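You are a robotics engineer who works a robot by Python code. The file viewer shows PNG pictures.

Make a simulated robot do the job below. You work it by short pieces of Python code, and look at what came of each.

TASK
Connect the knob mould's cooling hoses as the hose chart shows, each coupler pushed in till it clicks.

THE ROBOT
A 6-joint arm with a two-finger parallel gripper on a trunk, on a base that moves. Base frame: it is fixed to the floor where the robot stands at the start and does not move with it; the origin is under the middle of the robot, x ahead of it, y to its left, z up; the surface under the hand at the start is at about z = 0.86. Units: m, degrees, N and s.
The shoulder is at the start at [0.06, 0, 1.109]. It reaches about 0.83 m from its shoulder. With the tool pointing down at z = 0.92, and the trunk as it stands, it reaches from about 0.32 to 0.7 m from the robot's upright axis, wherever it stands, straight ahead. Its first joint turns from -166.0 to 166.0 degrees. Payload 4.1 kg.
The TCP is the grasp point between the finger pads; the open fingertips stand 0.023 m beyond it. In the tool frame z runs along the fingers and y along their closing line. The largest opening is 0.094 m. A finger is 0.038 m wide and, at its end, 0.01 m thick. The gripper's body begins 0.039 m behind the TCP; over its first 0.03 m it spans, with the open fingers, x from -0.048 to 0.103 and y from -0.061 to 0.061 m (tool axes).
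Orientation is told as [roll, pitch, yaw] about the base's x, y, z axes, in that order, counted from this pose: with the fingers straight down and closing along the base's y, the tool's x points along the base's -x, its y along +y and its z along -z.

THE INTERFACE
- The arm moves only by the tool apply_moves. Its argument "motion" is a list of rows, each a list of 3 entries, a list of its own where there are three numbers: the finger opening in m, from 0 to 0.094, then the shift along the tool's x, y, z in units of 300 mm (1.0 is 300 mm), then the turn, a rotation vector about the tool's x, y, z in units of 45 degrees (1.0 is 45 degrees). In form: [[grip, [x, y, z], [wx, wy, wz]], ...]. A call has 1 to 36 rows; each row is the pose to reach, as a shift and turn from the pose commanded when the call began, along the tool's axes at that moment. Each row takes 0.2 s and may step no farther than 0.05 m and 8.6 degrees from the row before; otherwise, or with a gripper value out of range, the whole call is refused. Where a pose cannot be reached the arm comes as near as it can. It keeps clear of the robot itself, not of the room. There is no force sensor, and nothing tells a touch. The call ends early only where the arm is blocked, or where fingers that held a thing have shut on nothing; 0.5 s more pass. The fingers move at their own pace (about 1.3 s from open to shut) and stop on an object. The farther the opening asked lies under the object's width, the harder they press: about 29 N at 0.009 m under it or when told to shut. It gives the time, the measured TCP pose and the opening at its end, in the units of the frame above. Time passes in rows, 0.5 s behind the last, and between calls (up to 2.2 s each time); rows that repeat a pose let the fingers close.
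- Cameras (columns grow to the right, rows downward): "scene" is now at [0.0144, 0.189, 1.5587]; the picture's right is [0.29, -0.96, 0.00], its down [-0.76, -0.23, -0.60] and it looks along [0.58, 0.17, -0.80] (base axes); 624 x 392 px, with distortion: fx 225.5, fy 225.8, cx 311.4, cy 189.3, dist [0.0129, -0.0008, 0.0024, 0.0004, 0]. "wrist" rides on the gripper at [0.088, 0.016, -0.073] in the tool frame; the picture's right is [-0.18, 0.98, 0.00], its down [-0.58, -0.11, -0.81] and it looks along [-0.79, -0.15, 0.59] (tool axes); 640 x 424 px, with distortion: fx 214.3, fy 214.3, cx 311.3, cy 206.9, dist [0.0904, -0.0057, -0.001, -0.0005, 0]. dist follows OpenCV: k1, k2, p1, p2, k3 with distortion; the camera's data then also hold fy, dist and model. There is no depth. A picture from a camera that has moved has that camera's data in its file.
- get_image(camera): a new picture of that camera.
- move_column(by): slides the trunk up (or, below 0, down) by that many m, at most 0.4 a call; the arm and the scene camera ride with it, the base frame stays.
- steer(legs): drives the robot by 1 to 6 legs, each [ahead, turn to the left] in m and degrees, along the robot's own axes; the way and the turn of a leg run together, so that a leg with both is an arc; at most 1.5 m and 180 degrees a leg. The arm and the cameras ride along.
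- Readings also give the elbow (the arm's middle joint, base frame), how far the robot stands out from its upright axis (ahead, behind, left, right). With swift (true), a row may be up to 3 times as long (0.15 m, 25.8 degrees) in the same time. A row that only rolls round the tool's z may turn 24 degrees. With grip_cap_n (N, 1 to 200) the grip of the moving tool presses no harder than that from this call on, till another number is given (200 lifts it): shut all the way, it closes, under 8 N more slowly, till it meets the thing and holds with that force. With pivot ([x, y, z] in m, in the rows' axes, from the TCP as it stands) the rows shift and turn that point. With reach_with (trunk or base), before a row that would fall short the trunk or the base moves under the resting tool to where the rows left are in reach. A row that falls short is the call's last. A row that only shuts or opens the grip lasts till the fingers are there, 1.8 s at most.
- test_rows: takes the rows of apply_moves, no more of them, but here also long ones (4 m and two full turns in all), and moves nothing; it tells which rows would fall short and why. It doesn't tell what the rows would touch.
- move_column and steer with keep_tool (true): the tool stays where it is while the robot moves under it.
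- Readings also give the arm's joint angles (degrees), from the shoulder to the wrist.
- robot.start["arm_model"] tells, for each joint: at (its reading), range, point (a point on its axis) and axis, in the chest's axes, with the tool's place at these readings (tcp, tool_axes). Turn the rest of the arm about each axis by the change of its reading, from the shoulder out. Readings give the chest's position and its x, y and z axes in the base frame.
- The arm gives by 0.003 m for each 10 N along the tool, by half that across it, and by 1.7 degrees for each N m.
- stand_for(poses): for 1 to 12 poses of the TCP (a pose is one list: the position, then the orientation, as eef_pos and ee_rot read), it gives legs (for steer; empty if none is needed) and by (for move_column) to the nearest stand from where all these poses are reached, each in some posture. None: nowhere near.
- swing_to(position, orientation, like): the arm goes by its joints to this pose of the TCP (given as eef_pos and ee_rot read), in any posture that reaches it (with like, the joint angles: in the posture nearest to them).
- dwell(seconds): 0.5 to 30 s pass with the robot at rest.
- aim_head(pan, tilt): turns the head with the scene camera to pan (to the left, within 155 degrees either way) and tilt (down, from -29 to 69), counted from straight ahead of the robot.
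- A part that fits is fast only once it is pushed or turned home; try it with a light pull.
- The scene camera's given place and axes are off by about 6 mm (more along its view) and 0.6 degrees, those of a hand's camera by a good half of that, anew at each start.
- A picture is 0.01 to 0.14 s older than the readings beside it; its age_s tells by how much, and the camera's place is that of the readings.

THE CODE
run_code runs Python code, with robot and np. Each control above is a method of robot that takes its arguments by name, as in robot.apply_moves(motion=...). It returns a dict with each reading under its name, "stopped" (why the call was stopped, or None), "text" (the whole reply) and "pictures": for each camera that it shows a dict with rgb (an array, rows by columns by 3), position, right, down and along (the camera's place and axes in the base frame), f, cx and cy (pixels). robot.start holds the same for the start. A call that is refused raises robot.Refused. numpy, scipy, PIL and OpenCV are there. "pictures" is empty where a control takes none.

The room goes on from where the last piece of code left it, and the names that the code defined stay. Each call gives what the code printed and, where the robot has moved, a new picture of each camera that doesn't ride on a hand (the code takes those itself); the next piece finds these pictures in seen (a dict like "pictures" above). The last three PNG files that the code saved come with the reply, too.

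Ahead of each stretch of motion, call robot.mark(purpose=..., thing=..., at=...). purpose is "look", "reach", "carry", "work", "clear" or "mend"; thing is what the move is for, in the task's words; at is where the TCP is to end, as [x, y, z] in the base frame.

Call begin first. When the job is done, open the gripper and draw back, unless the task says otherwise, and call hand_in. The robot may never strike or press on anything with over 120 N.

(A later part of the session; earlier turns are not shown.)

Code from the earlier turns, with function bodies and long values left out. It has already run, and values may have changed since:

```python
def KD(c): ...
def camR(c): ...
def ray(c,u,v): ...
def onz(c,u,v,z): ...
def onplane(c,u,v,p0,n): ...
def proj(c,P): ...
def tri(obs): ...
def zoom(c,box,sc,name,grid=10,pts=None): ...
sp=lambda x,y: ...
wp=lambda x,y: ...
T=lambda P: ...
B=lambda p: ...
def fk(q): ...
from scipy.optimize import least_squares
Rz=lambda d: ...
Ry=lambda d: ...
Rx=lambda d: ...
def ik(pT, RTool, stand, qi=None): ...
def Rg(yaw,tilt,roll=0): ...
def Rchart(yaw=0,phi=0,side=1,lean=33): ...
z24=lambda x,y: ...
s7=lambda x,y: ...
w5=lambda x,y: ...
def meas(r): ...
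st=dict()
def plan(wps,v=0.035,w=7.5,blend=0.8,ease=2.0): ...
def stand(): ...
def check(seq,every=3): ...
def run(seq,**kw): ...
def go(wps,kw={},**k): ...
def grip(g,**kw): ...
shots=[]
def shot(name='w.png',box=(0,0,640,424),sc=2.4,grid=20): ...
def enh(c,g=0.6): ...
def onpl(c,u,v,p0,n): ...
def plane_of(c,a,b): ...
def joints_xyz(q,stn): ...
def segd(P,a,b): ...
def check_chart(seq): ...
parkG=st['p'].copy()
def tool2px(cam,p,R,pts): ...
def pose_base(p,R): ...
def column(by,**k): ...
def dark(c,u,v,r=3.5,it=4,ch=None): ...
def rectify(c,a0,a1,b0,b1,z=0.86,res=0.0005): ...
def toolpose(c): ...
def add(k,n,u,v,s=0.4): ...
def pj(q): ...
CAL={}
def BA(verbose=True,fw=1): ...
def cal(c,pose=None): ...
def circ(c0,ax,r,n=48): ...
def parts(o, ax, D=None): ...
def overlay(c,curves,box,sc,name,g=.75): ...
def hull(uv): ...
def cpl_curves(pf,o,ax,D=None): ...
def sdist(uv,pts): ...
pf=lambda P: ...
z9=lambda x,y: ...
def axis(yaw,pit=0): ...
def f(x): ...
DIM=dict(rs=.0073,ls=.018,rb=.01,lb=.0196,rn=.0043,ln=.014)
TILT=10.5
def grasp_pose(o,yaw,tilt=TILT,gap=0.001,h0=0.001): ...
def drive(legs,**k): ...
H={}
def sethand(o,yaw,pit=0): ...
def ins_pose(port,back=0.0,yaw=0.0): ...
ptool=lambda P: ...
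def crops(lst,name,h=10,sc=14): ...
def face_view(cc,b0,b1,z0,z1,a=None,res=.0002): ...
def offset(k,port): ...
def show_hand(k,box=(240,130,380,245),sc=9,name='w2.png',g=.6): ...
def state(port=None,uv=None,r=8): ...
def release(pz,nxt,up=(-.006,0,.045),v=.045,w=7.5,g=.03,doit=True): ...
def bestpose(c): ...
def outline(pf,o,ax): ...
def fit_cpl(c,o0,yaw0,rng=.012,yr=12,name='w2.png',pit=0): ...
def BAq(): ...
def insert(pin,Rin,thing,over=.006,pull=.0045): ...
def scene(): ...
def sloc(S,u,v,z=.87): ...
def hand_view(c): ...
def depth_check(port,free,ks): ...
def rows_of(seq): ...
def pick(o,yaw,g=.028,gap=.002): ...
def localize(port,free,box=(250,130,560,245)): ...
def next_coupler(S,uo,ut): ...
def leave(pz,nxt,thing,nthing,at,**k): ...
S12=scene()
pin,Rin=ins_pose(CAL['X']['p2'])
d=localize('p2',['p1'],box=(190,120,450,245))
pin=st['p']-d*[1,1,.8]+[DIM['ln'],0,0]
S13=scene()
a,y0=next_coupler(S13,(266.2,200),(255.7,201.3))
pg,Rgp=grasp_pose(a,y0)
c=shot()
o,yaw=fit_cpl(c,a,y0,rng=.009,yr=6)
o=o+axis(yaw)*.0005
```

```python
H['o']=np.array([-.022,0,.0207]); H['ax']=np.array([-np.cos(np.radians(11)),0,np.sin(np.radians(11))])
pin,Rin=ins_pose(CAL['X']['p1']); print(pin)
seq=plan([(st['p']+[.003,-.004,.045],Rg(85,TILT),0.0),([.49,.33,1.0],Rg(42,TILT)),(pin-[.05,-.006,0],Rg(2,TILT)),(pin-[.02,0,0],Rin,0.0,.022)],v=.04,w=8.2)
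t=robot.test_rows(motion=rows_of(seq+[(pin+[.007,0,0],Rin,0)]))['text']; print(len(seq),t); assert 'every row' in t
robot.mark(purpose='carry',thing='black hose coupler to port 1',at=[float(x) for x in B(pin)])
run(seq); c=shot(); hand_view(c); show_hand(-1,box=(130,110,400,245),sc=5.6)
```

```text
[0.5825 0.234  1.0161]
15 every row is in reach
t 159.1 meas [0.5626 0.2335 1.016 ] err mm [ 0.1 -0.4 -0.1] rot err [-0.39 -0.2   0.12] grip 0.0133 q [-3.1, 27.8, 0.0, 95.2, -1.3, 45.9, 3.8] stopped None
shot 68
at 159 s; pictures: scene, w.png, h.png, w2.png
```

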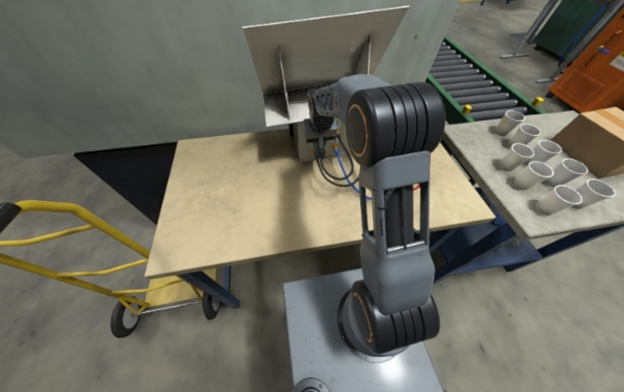

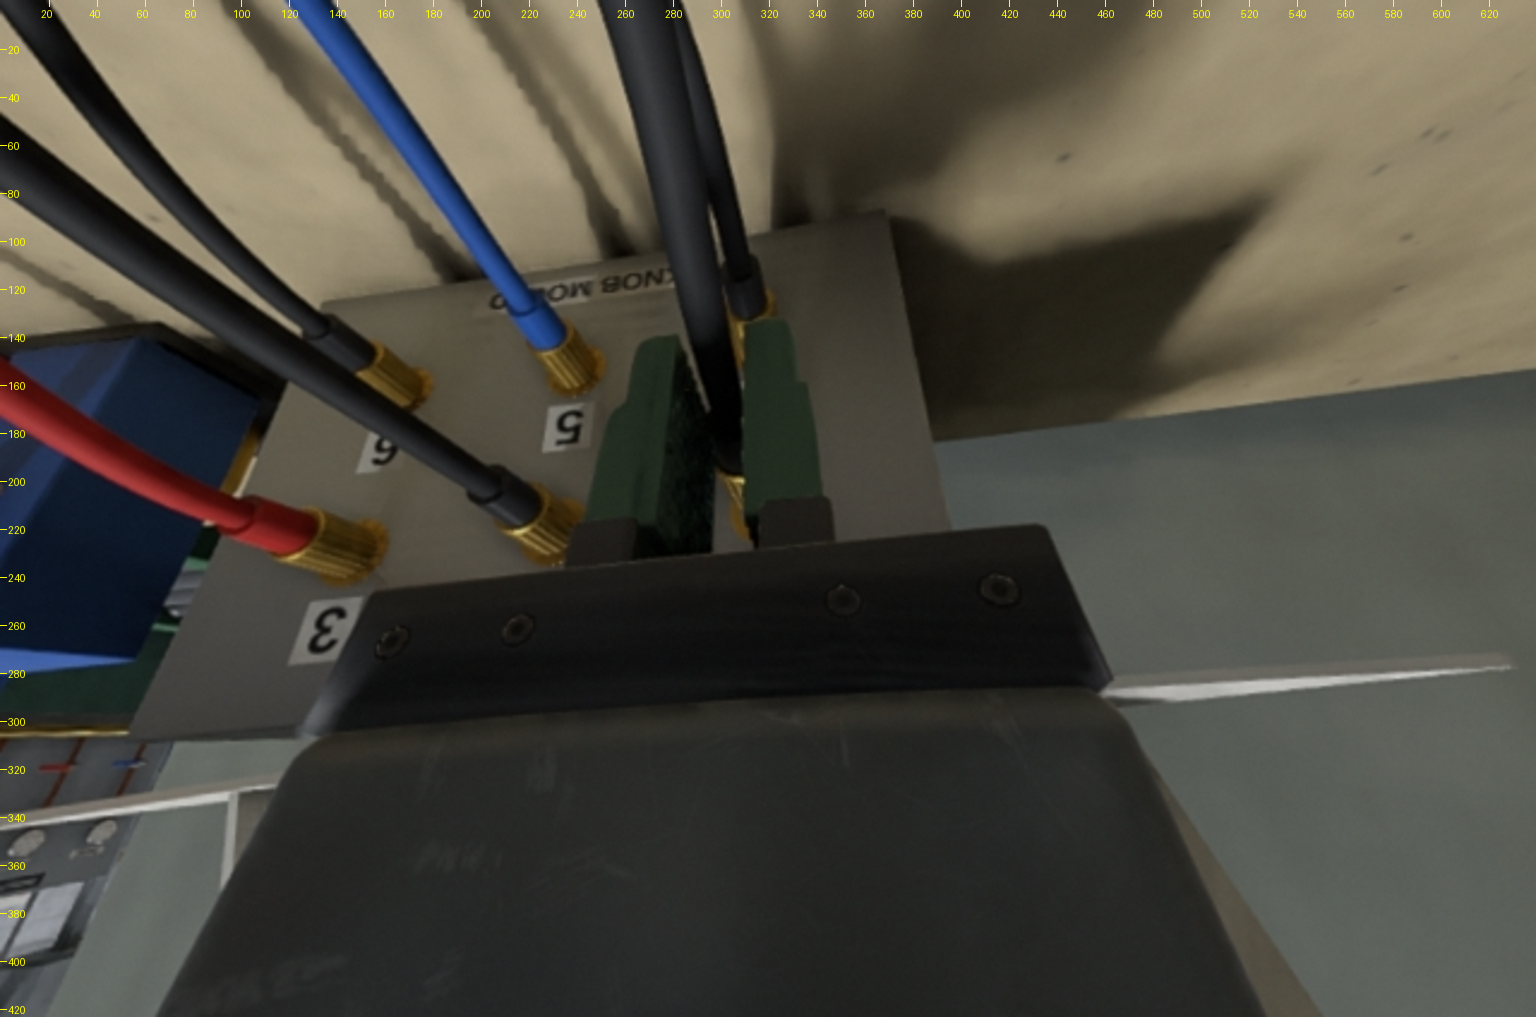

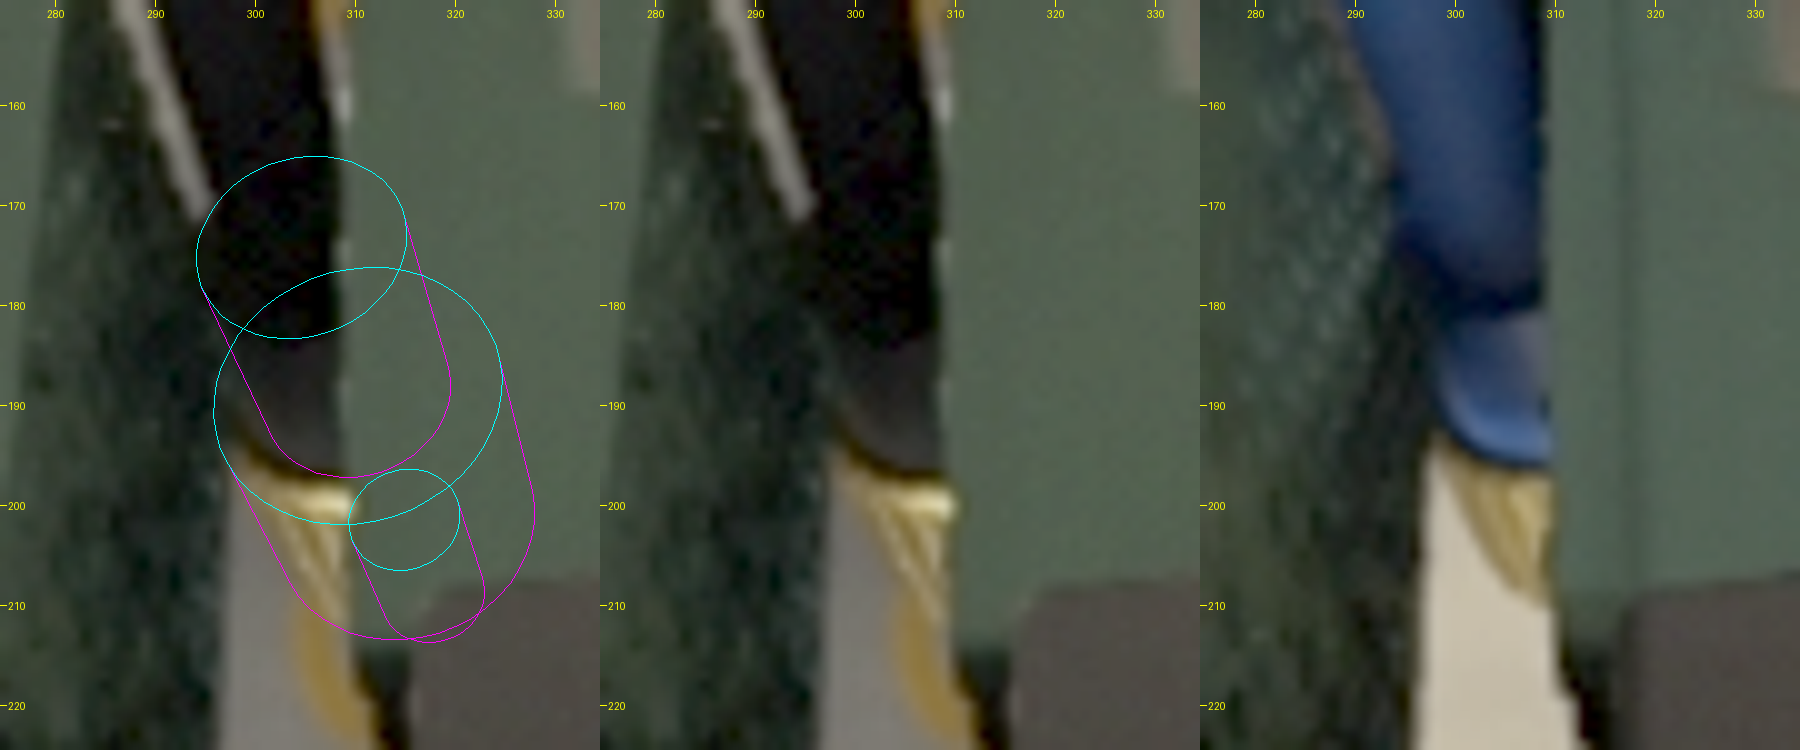

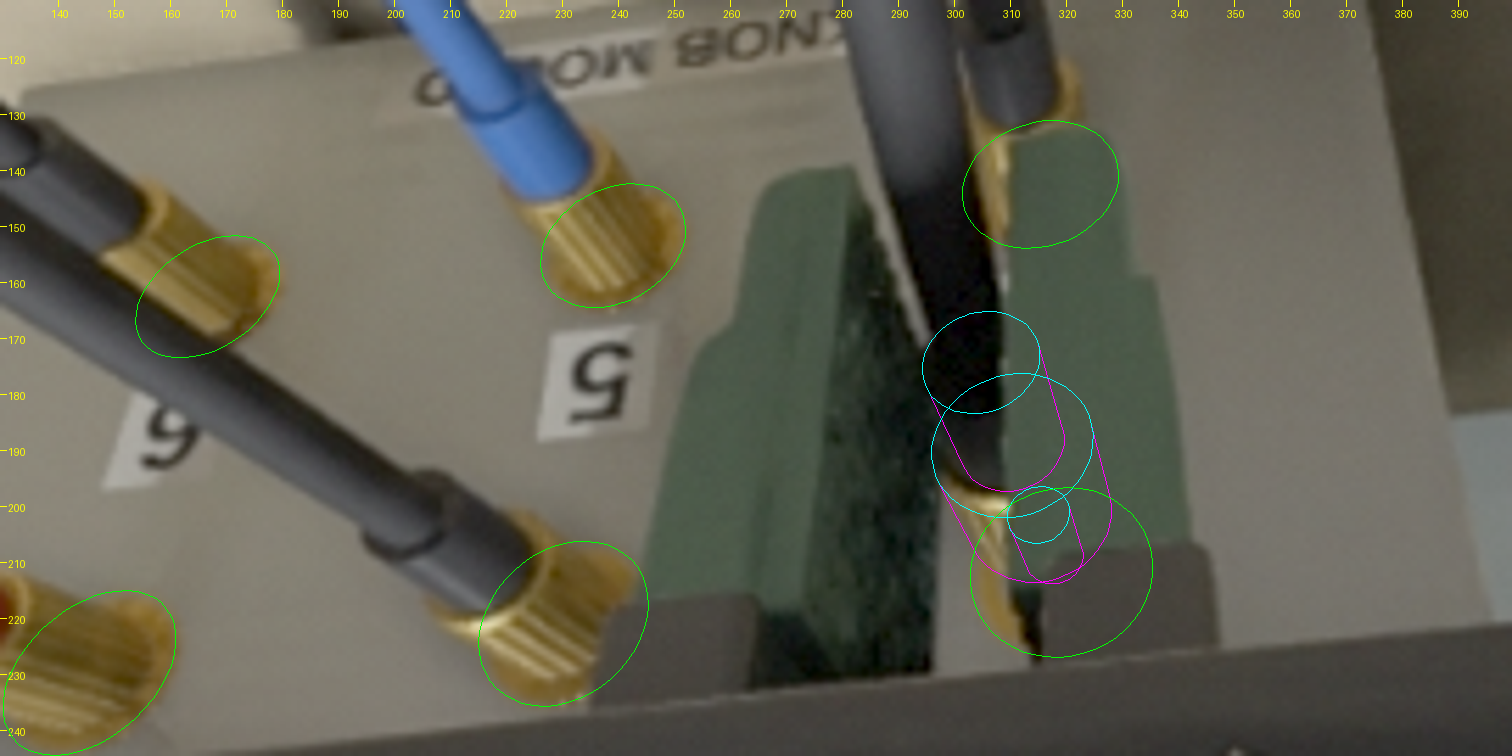

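```python
add(68,'sML',369.3,87,.8); add(68,'sMR',133.8,125.4,.8); add(68,'p2',230.3,221,.6); add(68,'p5',239.1,153.6,.6)
BAq(); d=offset(68,'p1'); assert np.abs(d[1:]).max()<.0025
pin=st['p']-d*[1,1,.7]+[DIM['ln'],0,.0002]
insert(pin,Rin,'black hose coupler into port 1',pull=.006)
```

```text
res W0 s8 [-0.355   1.5507]
cost 45.106364588030786 467 dp [-1.0293  4.5071 -2.5155] [0.3799 0.2536 0.6497] dr [-0.2142  0.0902  0.1149] [0.0688 0.0949 0.0936] zt 0.8604656562877845 0.0007691461471863222 df [-0.7157  0.8703 -0.246 ]
tip-port mm [-6.728   0.0747  0.2956] yaw,pitch [0.1026 0.1967]
t 160.2 meas [0.5756 0.2339 1.0161] err mm [-1.6  0.  -0. ] rot err [0.29 0.2  0.06] grip 0.0133 q [-2.8, 30.3, 0.0, 91.3, -0.5, 47.6, 3.2] stopped None
shot 69
entry err [-1.6655 -0.0082 -0.0202]
t 161.2 meas [0.5822 0.2339 1.0164] err mm [-7.  -0.   0.3] rot err [0.19 0.8  0.34] grip 0.0133 q [-2.7, 32.2, 0.0, 88.1, -0.3, 49.7, 2.8] stopped None
shot 70
t 161.9 meas [0.5823 0.2338 1.0148] err mm [ 5.1 -0.1 -1.3] rot err [ 0.2  -0.3   0.14] grip 0.0133 q [-2.8, 30.8, 0.0, 90.2, -0.4, 47.6, 2.9] stopped None
shot 71
pushed [-1.0061  0.0911  0.5387] pulled [-1.2046  0.4299 -0.9576]
at 162 s; pictures: scene, h.png
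```

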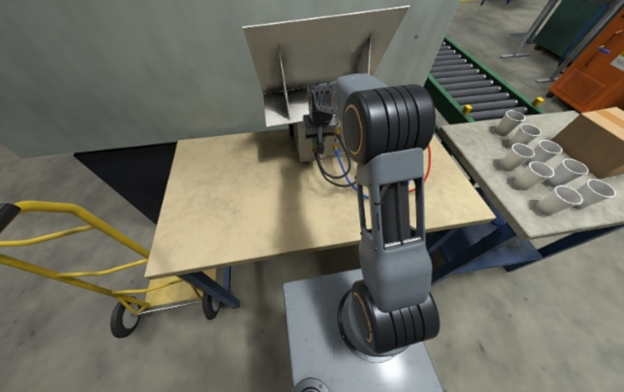

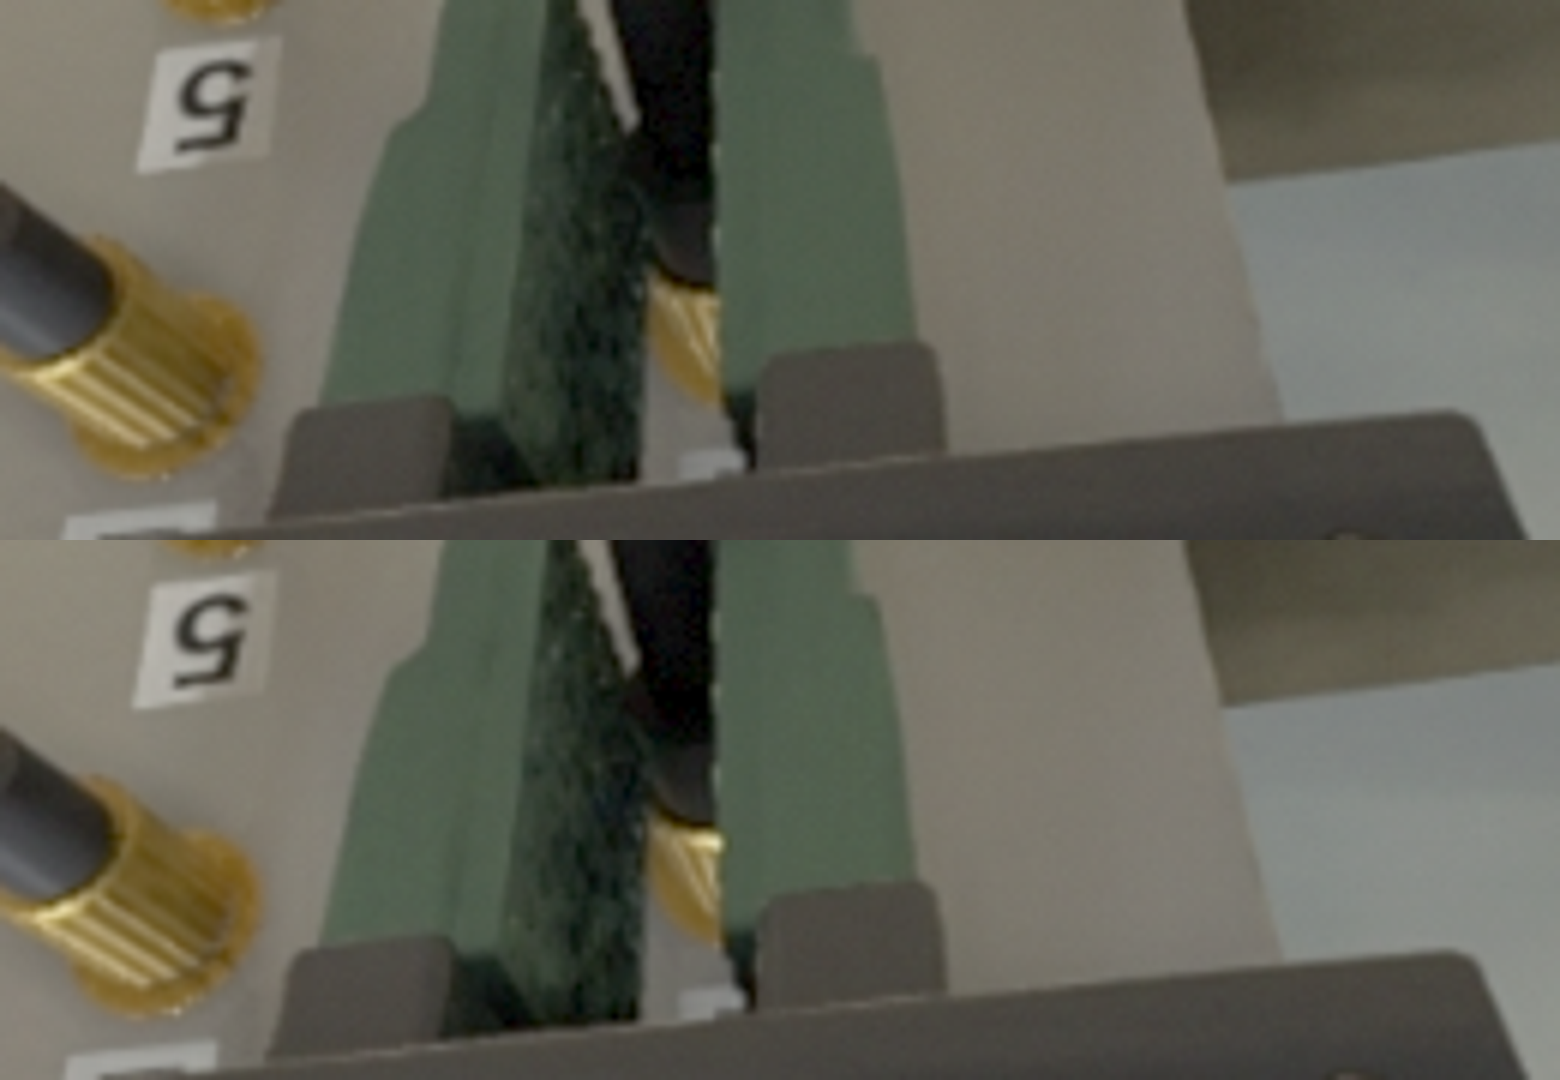

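```python
leave(pin+[-.001,0,0],[([.47,.25,1.16],Rg(0,-8),.04)],'black hose coupler','hose chart',parkG,up=(-.028,0,.03),w=8.2)
c=shot(); S14=scene(); zoom(S14,(280,90,460,230),8,'s.png')
```

```text
9 every row is in reach
t 163.0 meas [0.5821 0.2333 1.0162] err mm [-0.1 -0.6  0.1] rot err [ 0.  -0.1  0.1] grip 0.03 q [-2.7, 31.2, 0.0, 89.7, -0.6, 48.1, 2.9] stopped None
shot 72
t 164.9 meas [0.4703 0.2503 1.1612] err mm [0.3 0.3 1.2] rot err [ 0.2  -0.2   0.17] grip 0.0403 q [-5.2, 14.2, 0.0, 89.0, 0.9, 84.6, 5.0] stopped None
shot 73
at 165 s; pictures: scene, h.png, w.png, s.png
```

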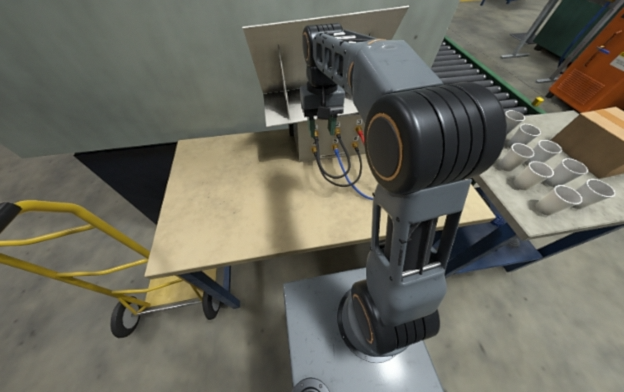

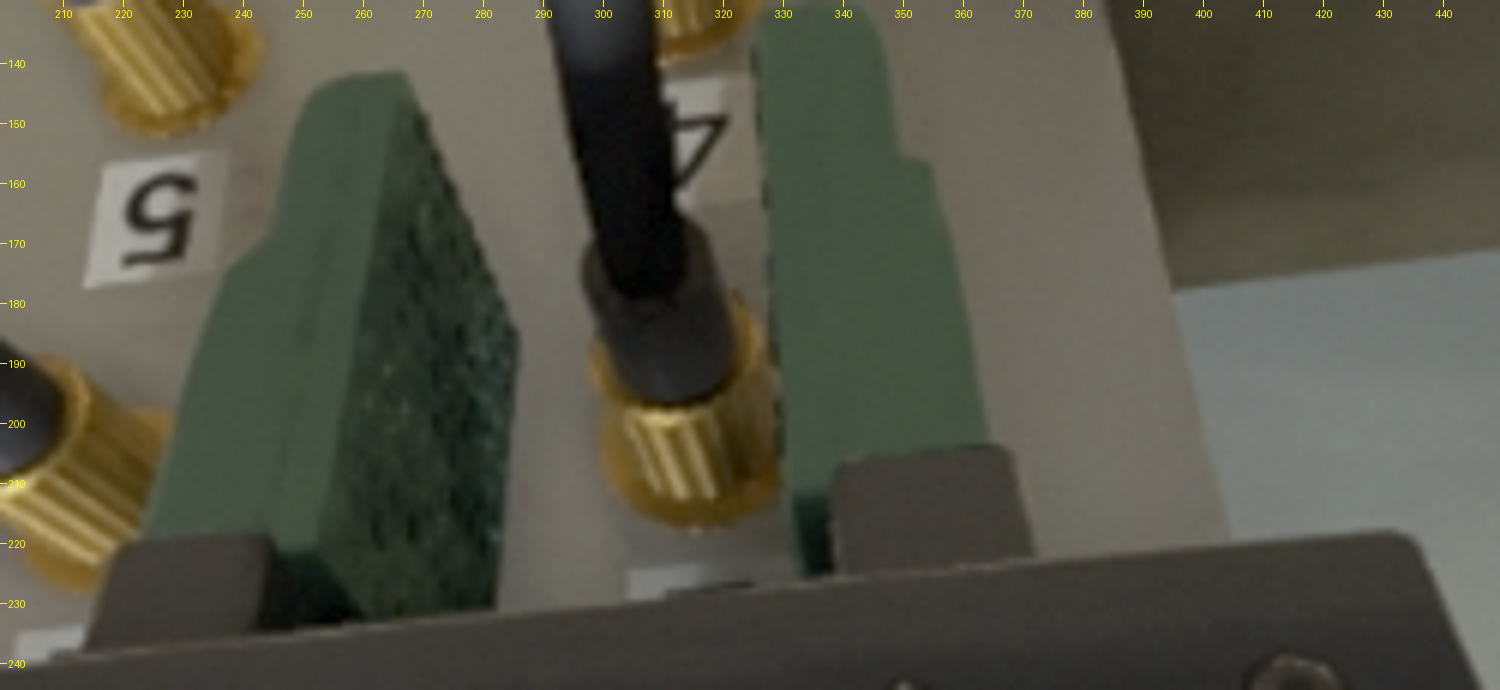

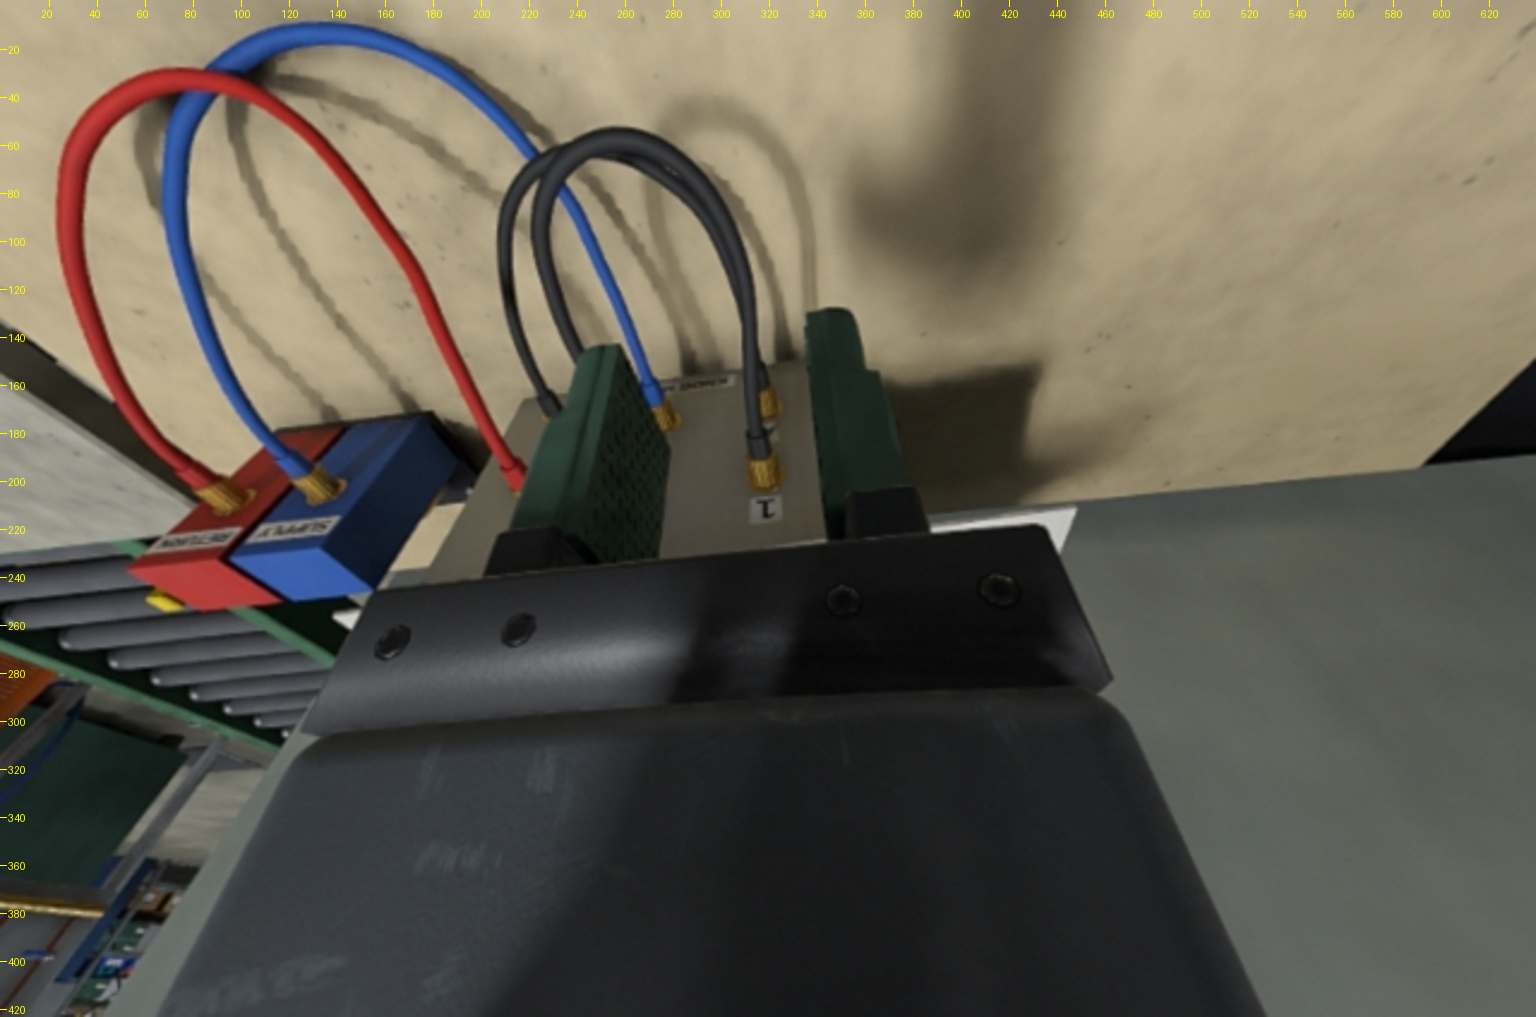

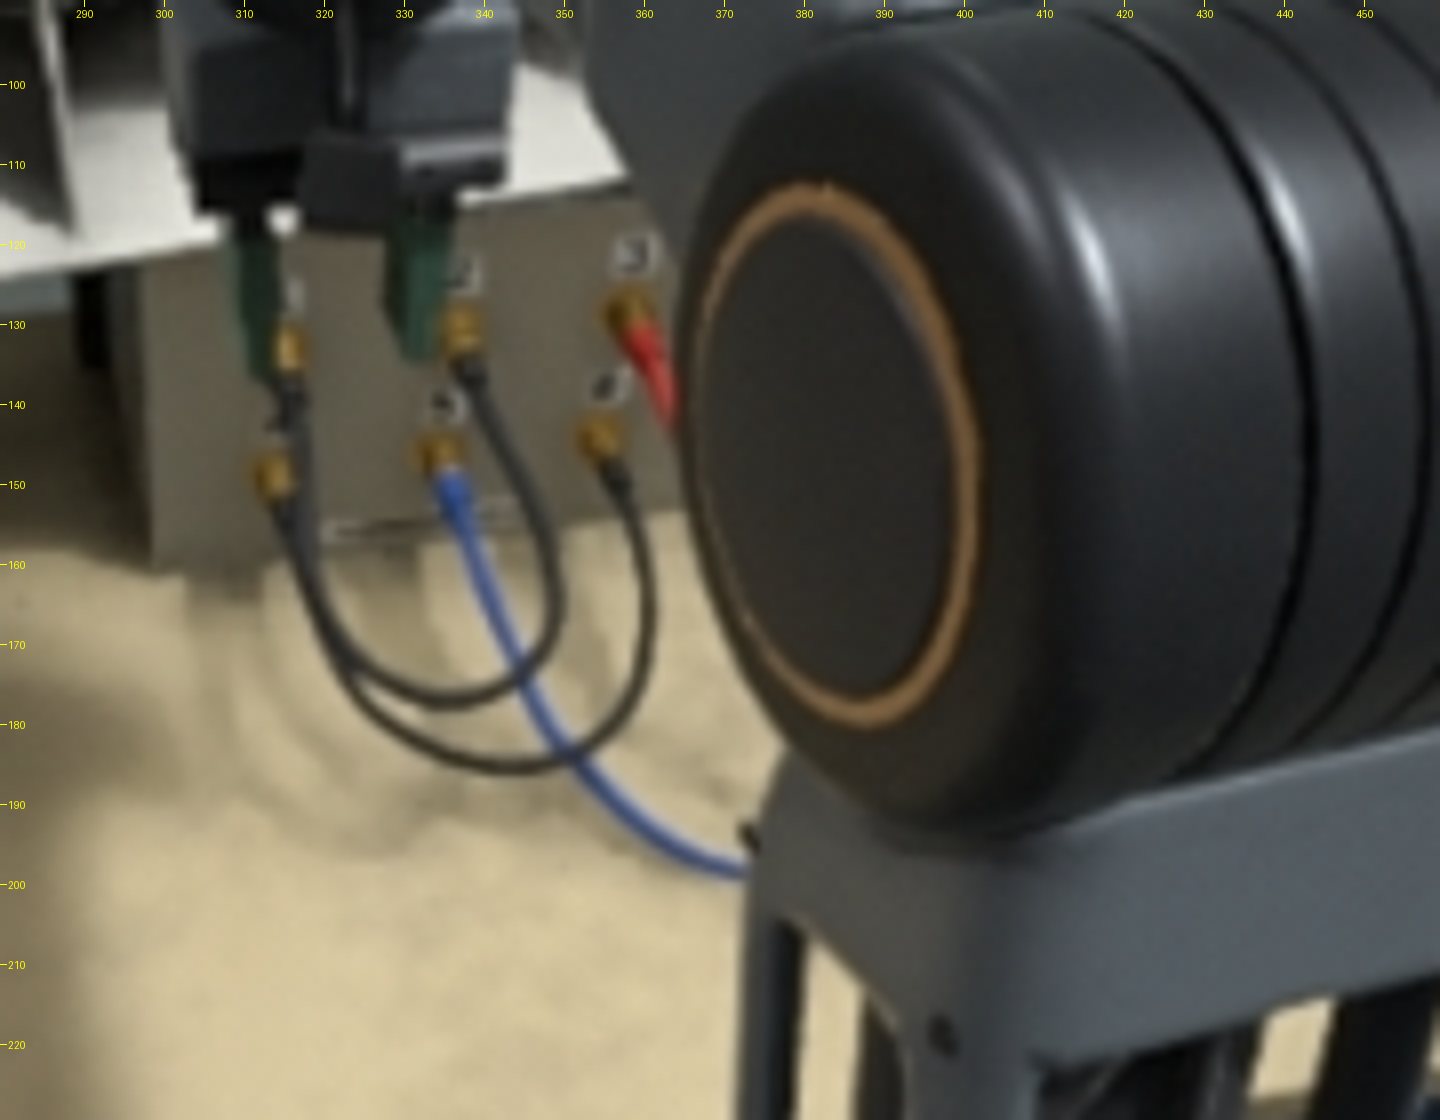

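```python
from scipy.interpolate import BSpline
s8=lambda x,y:(280+x/8-.5+1.5,90+y/8-.5-.15)
TR_=dict(
 blue=('p5','sup',[(640,355),(610,280),(570,197),(530,148),(480,97),(420,55),(330,32),(260,47),(205,85),(178,140),(176,220),(205,340),(255,425)],[(475,560),(520,665),(570,752),(640,828),(720,868),(800,879),(880,862),(950,830),(1015,765),(1048,670),(1052,540),(1035,440)]),
 red=('p3','ret',[(480,420),(445,340),(410,268),(360,190),(300,122),(240,88),(180,78),(120,95),(78,150),(68,230),(90,340),(135,430)],[(685,450),(725,570),(780,680),(850,765),(920,803),(990,815),(1070,798),(1140,745),(1185,660),(1198,540),(1188,440)]),
 k46=('p4','p6',[(750,310),(725,240),(690,195),(640,162),(570,150),(525,175),(505,230),(510,310),(530,370)],[(305,585),(335,660),(380,720),(440,755),(510,768),(580,750),(630,700),(650,620),(640,540)]),
 k12=('p1','p2',[(751,380),(747,300),(730,235),(700,182),(660,145),(615,133),(570,152),(545,195),(540,240),(556,315)],[(300,470),(305,560),(330,630),(380,682),(445,702),(510,680),(550,630),(552,560),(515,465)]))
cw=cal(shots[73],bestpose(shots[73])); HO={}
kn=np.r_[0,0,0,np.linspace(0,1,6),1,1,1]; tt=np.linspace(0,1,300); Bm=BSpline.design_matrix(tt,kn,3).toarray()
def pd(uv,pts):
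    pts=np.array(pts); a=uv[:-1]; e=np.diff(uv,axis=0); t=np.clip(((pts[:,None]-a)*e).sum(2)/(e*e).sum(1),0,1); D=pts[:,None]-a-t[...,None]*e; n=np.linalg.norm(D,axis=2); i=n.argmin(1); k=np.arange(len(pts))
    return n[k,i]*np.sign(D[k,i,0]*e[i,1]-D[k,i,1]*e[i,0])
for n,(A_,B_,wp_,sp_) in TR_.items():
    a0=CAL['X'][A_]-[.038,0,0]; b0=CAL['X'][B_]-[.038,0,0]; ex_=.18 if n in('blue','red') else .14
    def cv(x): return Bm@np.vstack([a0,a0-[x[0],0,x[2]],x[4:].reshape(4,3),b0-[x[1],0,x[3]],b0])
    x0=np.r_[.03,.03,.003,.003,np.ravel([a0+(b0-a0)*f_-[ex_*g_,0,.06*g_] for f_,g_ in ((.05,.6),(.3,1.05),(.7,1.05),(.95,.6))])]
    def f(x):
        C=cv(x); return np.r_[pd(proj(cw,B(C)),[z24(*p) for p in wp_]),2*pd(proj(S14 if n=='k12' else S12,B(C)),[s8(*p) for p in sp_]),(x-x0)/.05,x[2:4]/.006]
    r=least_squares(f,x0,x_scale=.01,diff_step=1e-4); C=cv(r.x); HO[n]=C
    print(n,'len',np.linalg.norm(np.diff(C,axis=0),axis=1).sum(),'res',np.abs(r.fun).max(),'zmin',C[:,2].min()); print(C[::30])
c1=cal(shots[1],CAL['pose'][1]); c2=cal(shots[2],CAL['pose'][2])
for n,a,b in [('foot corner',(419.5,155),z24(1034,427)),('gusset rear',(423.5,113),z24(1051,325)),('gusset front',(324.5,104.5),z24(783,287))]:
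    print(n,T(onz(c1,*a,.863)),T(onz(c2,*b,.863)))
g=T(onz(c1,423.5,113,.863)); print('gusset top',onpl(c1,327.5,199.5,g,[0,1,0]), 'grasp',CAL['pose'][2][0])
```

```text
blue len 0.5549641652400346 res 1.0812215892003052 zmin 0.8621747487641411
[[ 0.5892  0.154   0.9251]
 [ 0.5362  0.1493  0.9102]
 [ 0.4834  0.1335  0.8844]
 [ 0.4356  0.1042  0.8674]
 [ 0.4036  0.0613  0.8622]
 [ 0.3963  0.0079  0.867 ]
 [ 0.409  -0.041   0.8794]
 [ 0.4354 -0.0727  0.8975]
 [ 0.4744 -0.0915  0.9212]
 [ 0.5264 -0.1042  0.9474]]
red len 0.5602174346581577 res 1.0367455866551845 zmin 0.8818783629121079
[[ 0.5887  0.0741  1.0001]
 [ 0.5362  0.0734  0.9932]
 [ 0.4937  0.0659  0.9671]
 [ 0.448   0.0442  0.9311]
 [ 0.4125  0.0019  0.8987]
 [ 0.4031 -0.0608  0.8826]
 [ 0.4217 -0.1198  0.8887]
 [ 0.4637 -0.1533  0.9166]
 [ 0.5134 -0.1692  0.947 ]
 [ 0.5556 -0.1788  0.9615]]
k46 len 0.35972204058273943 res 0.7628062857672147 zmin 0.891293866738249
[[0.5896 0.2339 0.9251]
 [0.5594 0.2353 0.9238]
 [0.5209 0.2319 0.9169]
 [0.4907 0.2153 0.9034]
 [0.47   0.1887 0.8925]
 [0.4579 0.1583 0.8926]
 [0.4586 0.1285 0.8983]
 [0.4758 0.1032 0.9032]
 [0.5049 0.0852 0.9099]
 [0.5416 0.0763 0.9205]]
k12 len 0.3609037043843617 res 0.6845776475716181 zmin 0.9614137393879382
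[[0.5897 0.234  1.0001]
 [0.5551 0.2377 0.9866]
 [0.5182 0.2409 0.9665]
 [0.4788 0.2335 0.9616]
 [0.4491 0.215  0.9659]
 [0.4405 0.1885 0.9698]
 [0.4506 0.1634 0.9752]
 [0.4737 0.1487 0.9849]
 [0.5044 0.1452 0.9943]
 [0.5404 0.1501 0.999 ]]
foot corner [0.5771 0.0394 0.863 ] [0.5785 0.0354 0.863 ]
gusset rear [0.566  0.1187 0.863 ] [0.566  0.1164 0.863 ]
gusset front [0.3921 0.1155 0.863 ] [0.3913 0.1149 0.863 ]
gusset top [0.5068 0.1187 1.0666] grasp [0.5172 0.2475 1.1045]
at 165 s; pictures: none, as the robot has not moved
```

```python
c0=np.array([.4778,.2445,0]); y00=1.3
def local(C,c,y): return (C-c)@Rz(y)
def pens(c,y):
    out={}
    for n,C in HO.items():
        L=local(C,c,y); h=L[:,2]-.863; g=0
        for yy in (-.13,.13):
            m=np.abs(L[:,1]-yy)<.007
            if m.any(): g=max(g,(.093-.335*h[m]-L[m,0]+.0045).max())
        m=np.abs(L[:,1])<.215; pn=max(0,(-.09+.575*h[m]-L[m,0]+.005).max()) if m.any() else 0
        m&=h<.005; ft=max(0,np.minimum(.1-L[m,0],L[m,1]+.215).max()) if m.any() else 0
        out[n]=np.round([g,pn,ft],3)
    return out
res=[]
for dth in (0,-10,-15,-20):
    best=None
    for da in np.arange(-.042,.001,.002):
        for db in np.arange(-.04,.041,.002):
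            c_=c0+[da,db,0]; disp=max(np.linalg.norm(c_+Rz(y00+dth)@[x,0,0]-c0-Rz(y00)@[x,0,0]) for x in (-.095,0))
            if disp>.040: continue
            p_=pens(c_,y00+dth); s=sum(v[0]**2+v[1]**2+.1*v[2]**2 for v in p_.values())
            if best is None or s<best[0]: best=(s,da,db,disp,p_)
    print(dth,best)
```

```text
0 (np.float64(0.0105986), np.float64(-0.033999999999999996), np.float64(0.020000000000000052), np.float64(0.03944616584663208), {'blue': array([0.066, 0.   , 0.056]), 'red': array([0, 0, 0]), 'k46': array([0.077, 0.   , 0.   ]), 'k12': array([0, 0, 0])})
-10 (np.float64(0.0080891), np.float64(-0.033999999999999996), np.float64(0.00600000000000004), np.float64(0.03989804764702039), {'blue': array([0.072, 0.   , 0.071]), 'red': array([0, 0, 0]), 'k46': array([0.049, 0.   , 0.   ]), 'k12': array([0, 0, 0])})
-15 (np.float64(0.0060176), np.float64(-0.038), np.float64(-0.005999999999999971), np.float64(0.039945247474107166), {'blue': array([0.072, 0.   , 0.076]), 'red': array([0, 0, 0]), 'k46': array([0.016, 0.   , 0.   ]), 'k12': array([0, 0, 0])})
-20 (np.float64(0.0046161), np.float64(-0.031999999999999994), np.float64(-0.003999999999999969), np.float64(0.03934772385370945), {'blue': array([0.064, 0.   , 0.071]), 'red': array([0, 0, 0]), 'k46': array([0.004, 0.   , 0.   ]), 'k12': array([0, 0, 0])})
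at 165 s; pictures: none, as the robot has not moved
```

```python
cc=cal(shots[68],CAL['pose'][68]); A_=onpl(cc,*z24(1510,657),[.6232,0,0],[1,0,0]); B_=onpl(cc,*z24(232,784),[.6232,0,0],[1,0,0]); sl=np.degrees(np.arctan2((B_-A_)[2],(A_-B_)[1])); print(A_,B_,sl)
Rpk=Rx(-sl)@Rchart(yaw=180,lean=29.3); print(Rpk[:,2],Rpk[:,0])
Gp=np.array([.6775,.185+.243*np.sin(np.radians(sl)),1.3085]); print(Gp)
robot.mark(purpose='reach',thing='hose chart',at=[float(x) for x in B(Gp)])
pb=st['p'].copy(); Rb=st['R'].copy(); z0_=st['r']['chest position'][2]
column(0.073)
seq=plan([([.54,.22,1.37],Rg(50,5,-12),.045),(Gp-Rpk[:,2]*.105,Rpk,.045),(Gp-Rpk[:,2]*.06,Rpk,.045,.025)],v=.045,w=8.2,blend=.5)
check(seq,3)
```

```text
[0.6232 0.3981 1.0562] [0.6232 0.0655 1.0744] 3.124569957438568
[ 0.4894 -0.0475 -0.8708] [-0.     -0.9985  0.0545]
[0.6775 0.1982 1.3085]
None [0.4707 0.2504 1.2333] [-0.071, 0.1963, 1.1573] [-5.3, 14.3, 0.0, 89.0, 0.9, 84.6, 5.0]
0 [0.4732 0.2493 1.2384] [-5.3 14.1 88.3  0.4 84.8  3.2] 0.0
3 [0.5014 0.2369 1.2939] [ -5.1  14.6  78.1  -3.9  87.  -17.1] 0.0
6 [0.5323 0.2235 1.3543] [ -3.5  16.6  65.5  -4.9  88.1 -41.5] 0.0
9 [0.5758 0.213  1.3824] [ -2.3  21.7  54.7  -5.6  84.4 -65. ] 0.0
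12 [0.6232 0.204  1.3954] [ -0.5  28.   44.7  -3.4  78.9 -88.2] 0.0
15 [0.6481 0.2011 1.3607] [ -0.1  30.8  46.8  -2.9  73.1 -90.6] 0.0
every row is in reach
at 166 s; pictures: scene
```

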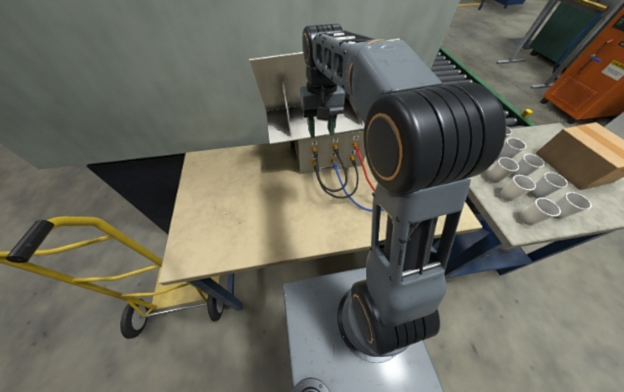

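```python
run(seq); c=shot(None)
# chart features in the tool frame at the first grasp
p2_,R2_=CAL['pose'][2]
F_=[T(onz(c2,*z24(1034,427),.863)),T(onz(c2,*z24(1051,325),.863)),T(onz(c2,*z24(783,287),.863))]
Ft=np.array([R2_.T@(f-p2_) for f in F_])
e_=[]
for a in (z24(440,0),z24(486,0)):
    o_,d_=ray(c2,*a); o_=R2_.T@(T(o_)-p2_); d_=R2_.T@T(d_); y_=-.002 if not e_ else .002; e_.append(o_+d_*(y_-o_[1])/d_[1])
print(Ft,e_); ze=np.mean([x[2] for x in e_])
cc=cal(c,bestpose(c)); P3=lambda Q: proj(cc,B(Gp+np.array(Q)@Rpk.T))
cv=[(P3([[x,y,ze] for x in np.linspace(-.2,.08,30)]),'magenta') for y in (-.002,.002)]+[(P3(Ft),'cyan')]
overlay(c,cv,(200,0,520,240),4.5,'w.png')
```

```text
t 170.0 meas [0.6472 0.1998 1.3597] err mm [-0.9 -1.3 -1. ] rot err [ 0.22 -0.   -0.2 ] grip 0.0457 q [0.1, 30.8, 0.0, 46.9, -2.8, 73.1, -90.5] stopped None
shot 74
[[-0.2139  0.1681  0.1817]
 [-0.1327  0.159   0.1871]
 [-0.1303  0.0071  0.2734]] [array([ 0.0795, -0.002 , -0.0248]), array([ 0.0794,  0.002 , -0.0271])]
at 170 s; pictures: scene, w.png
```

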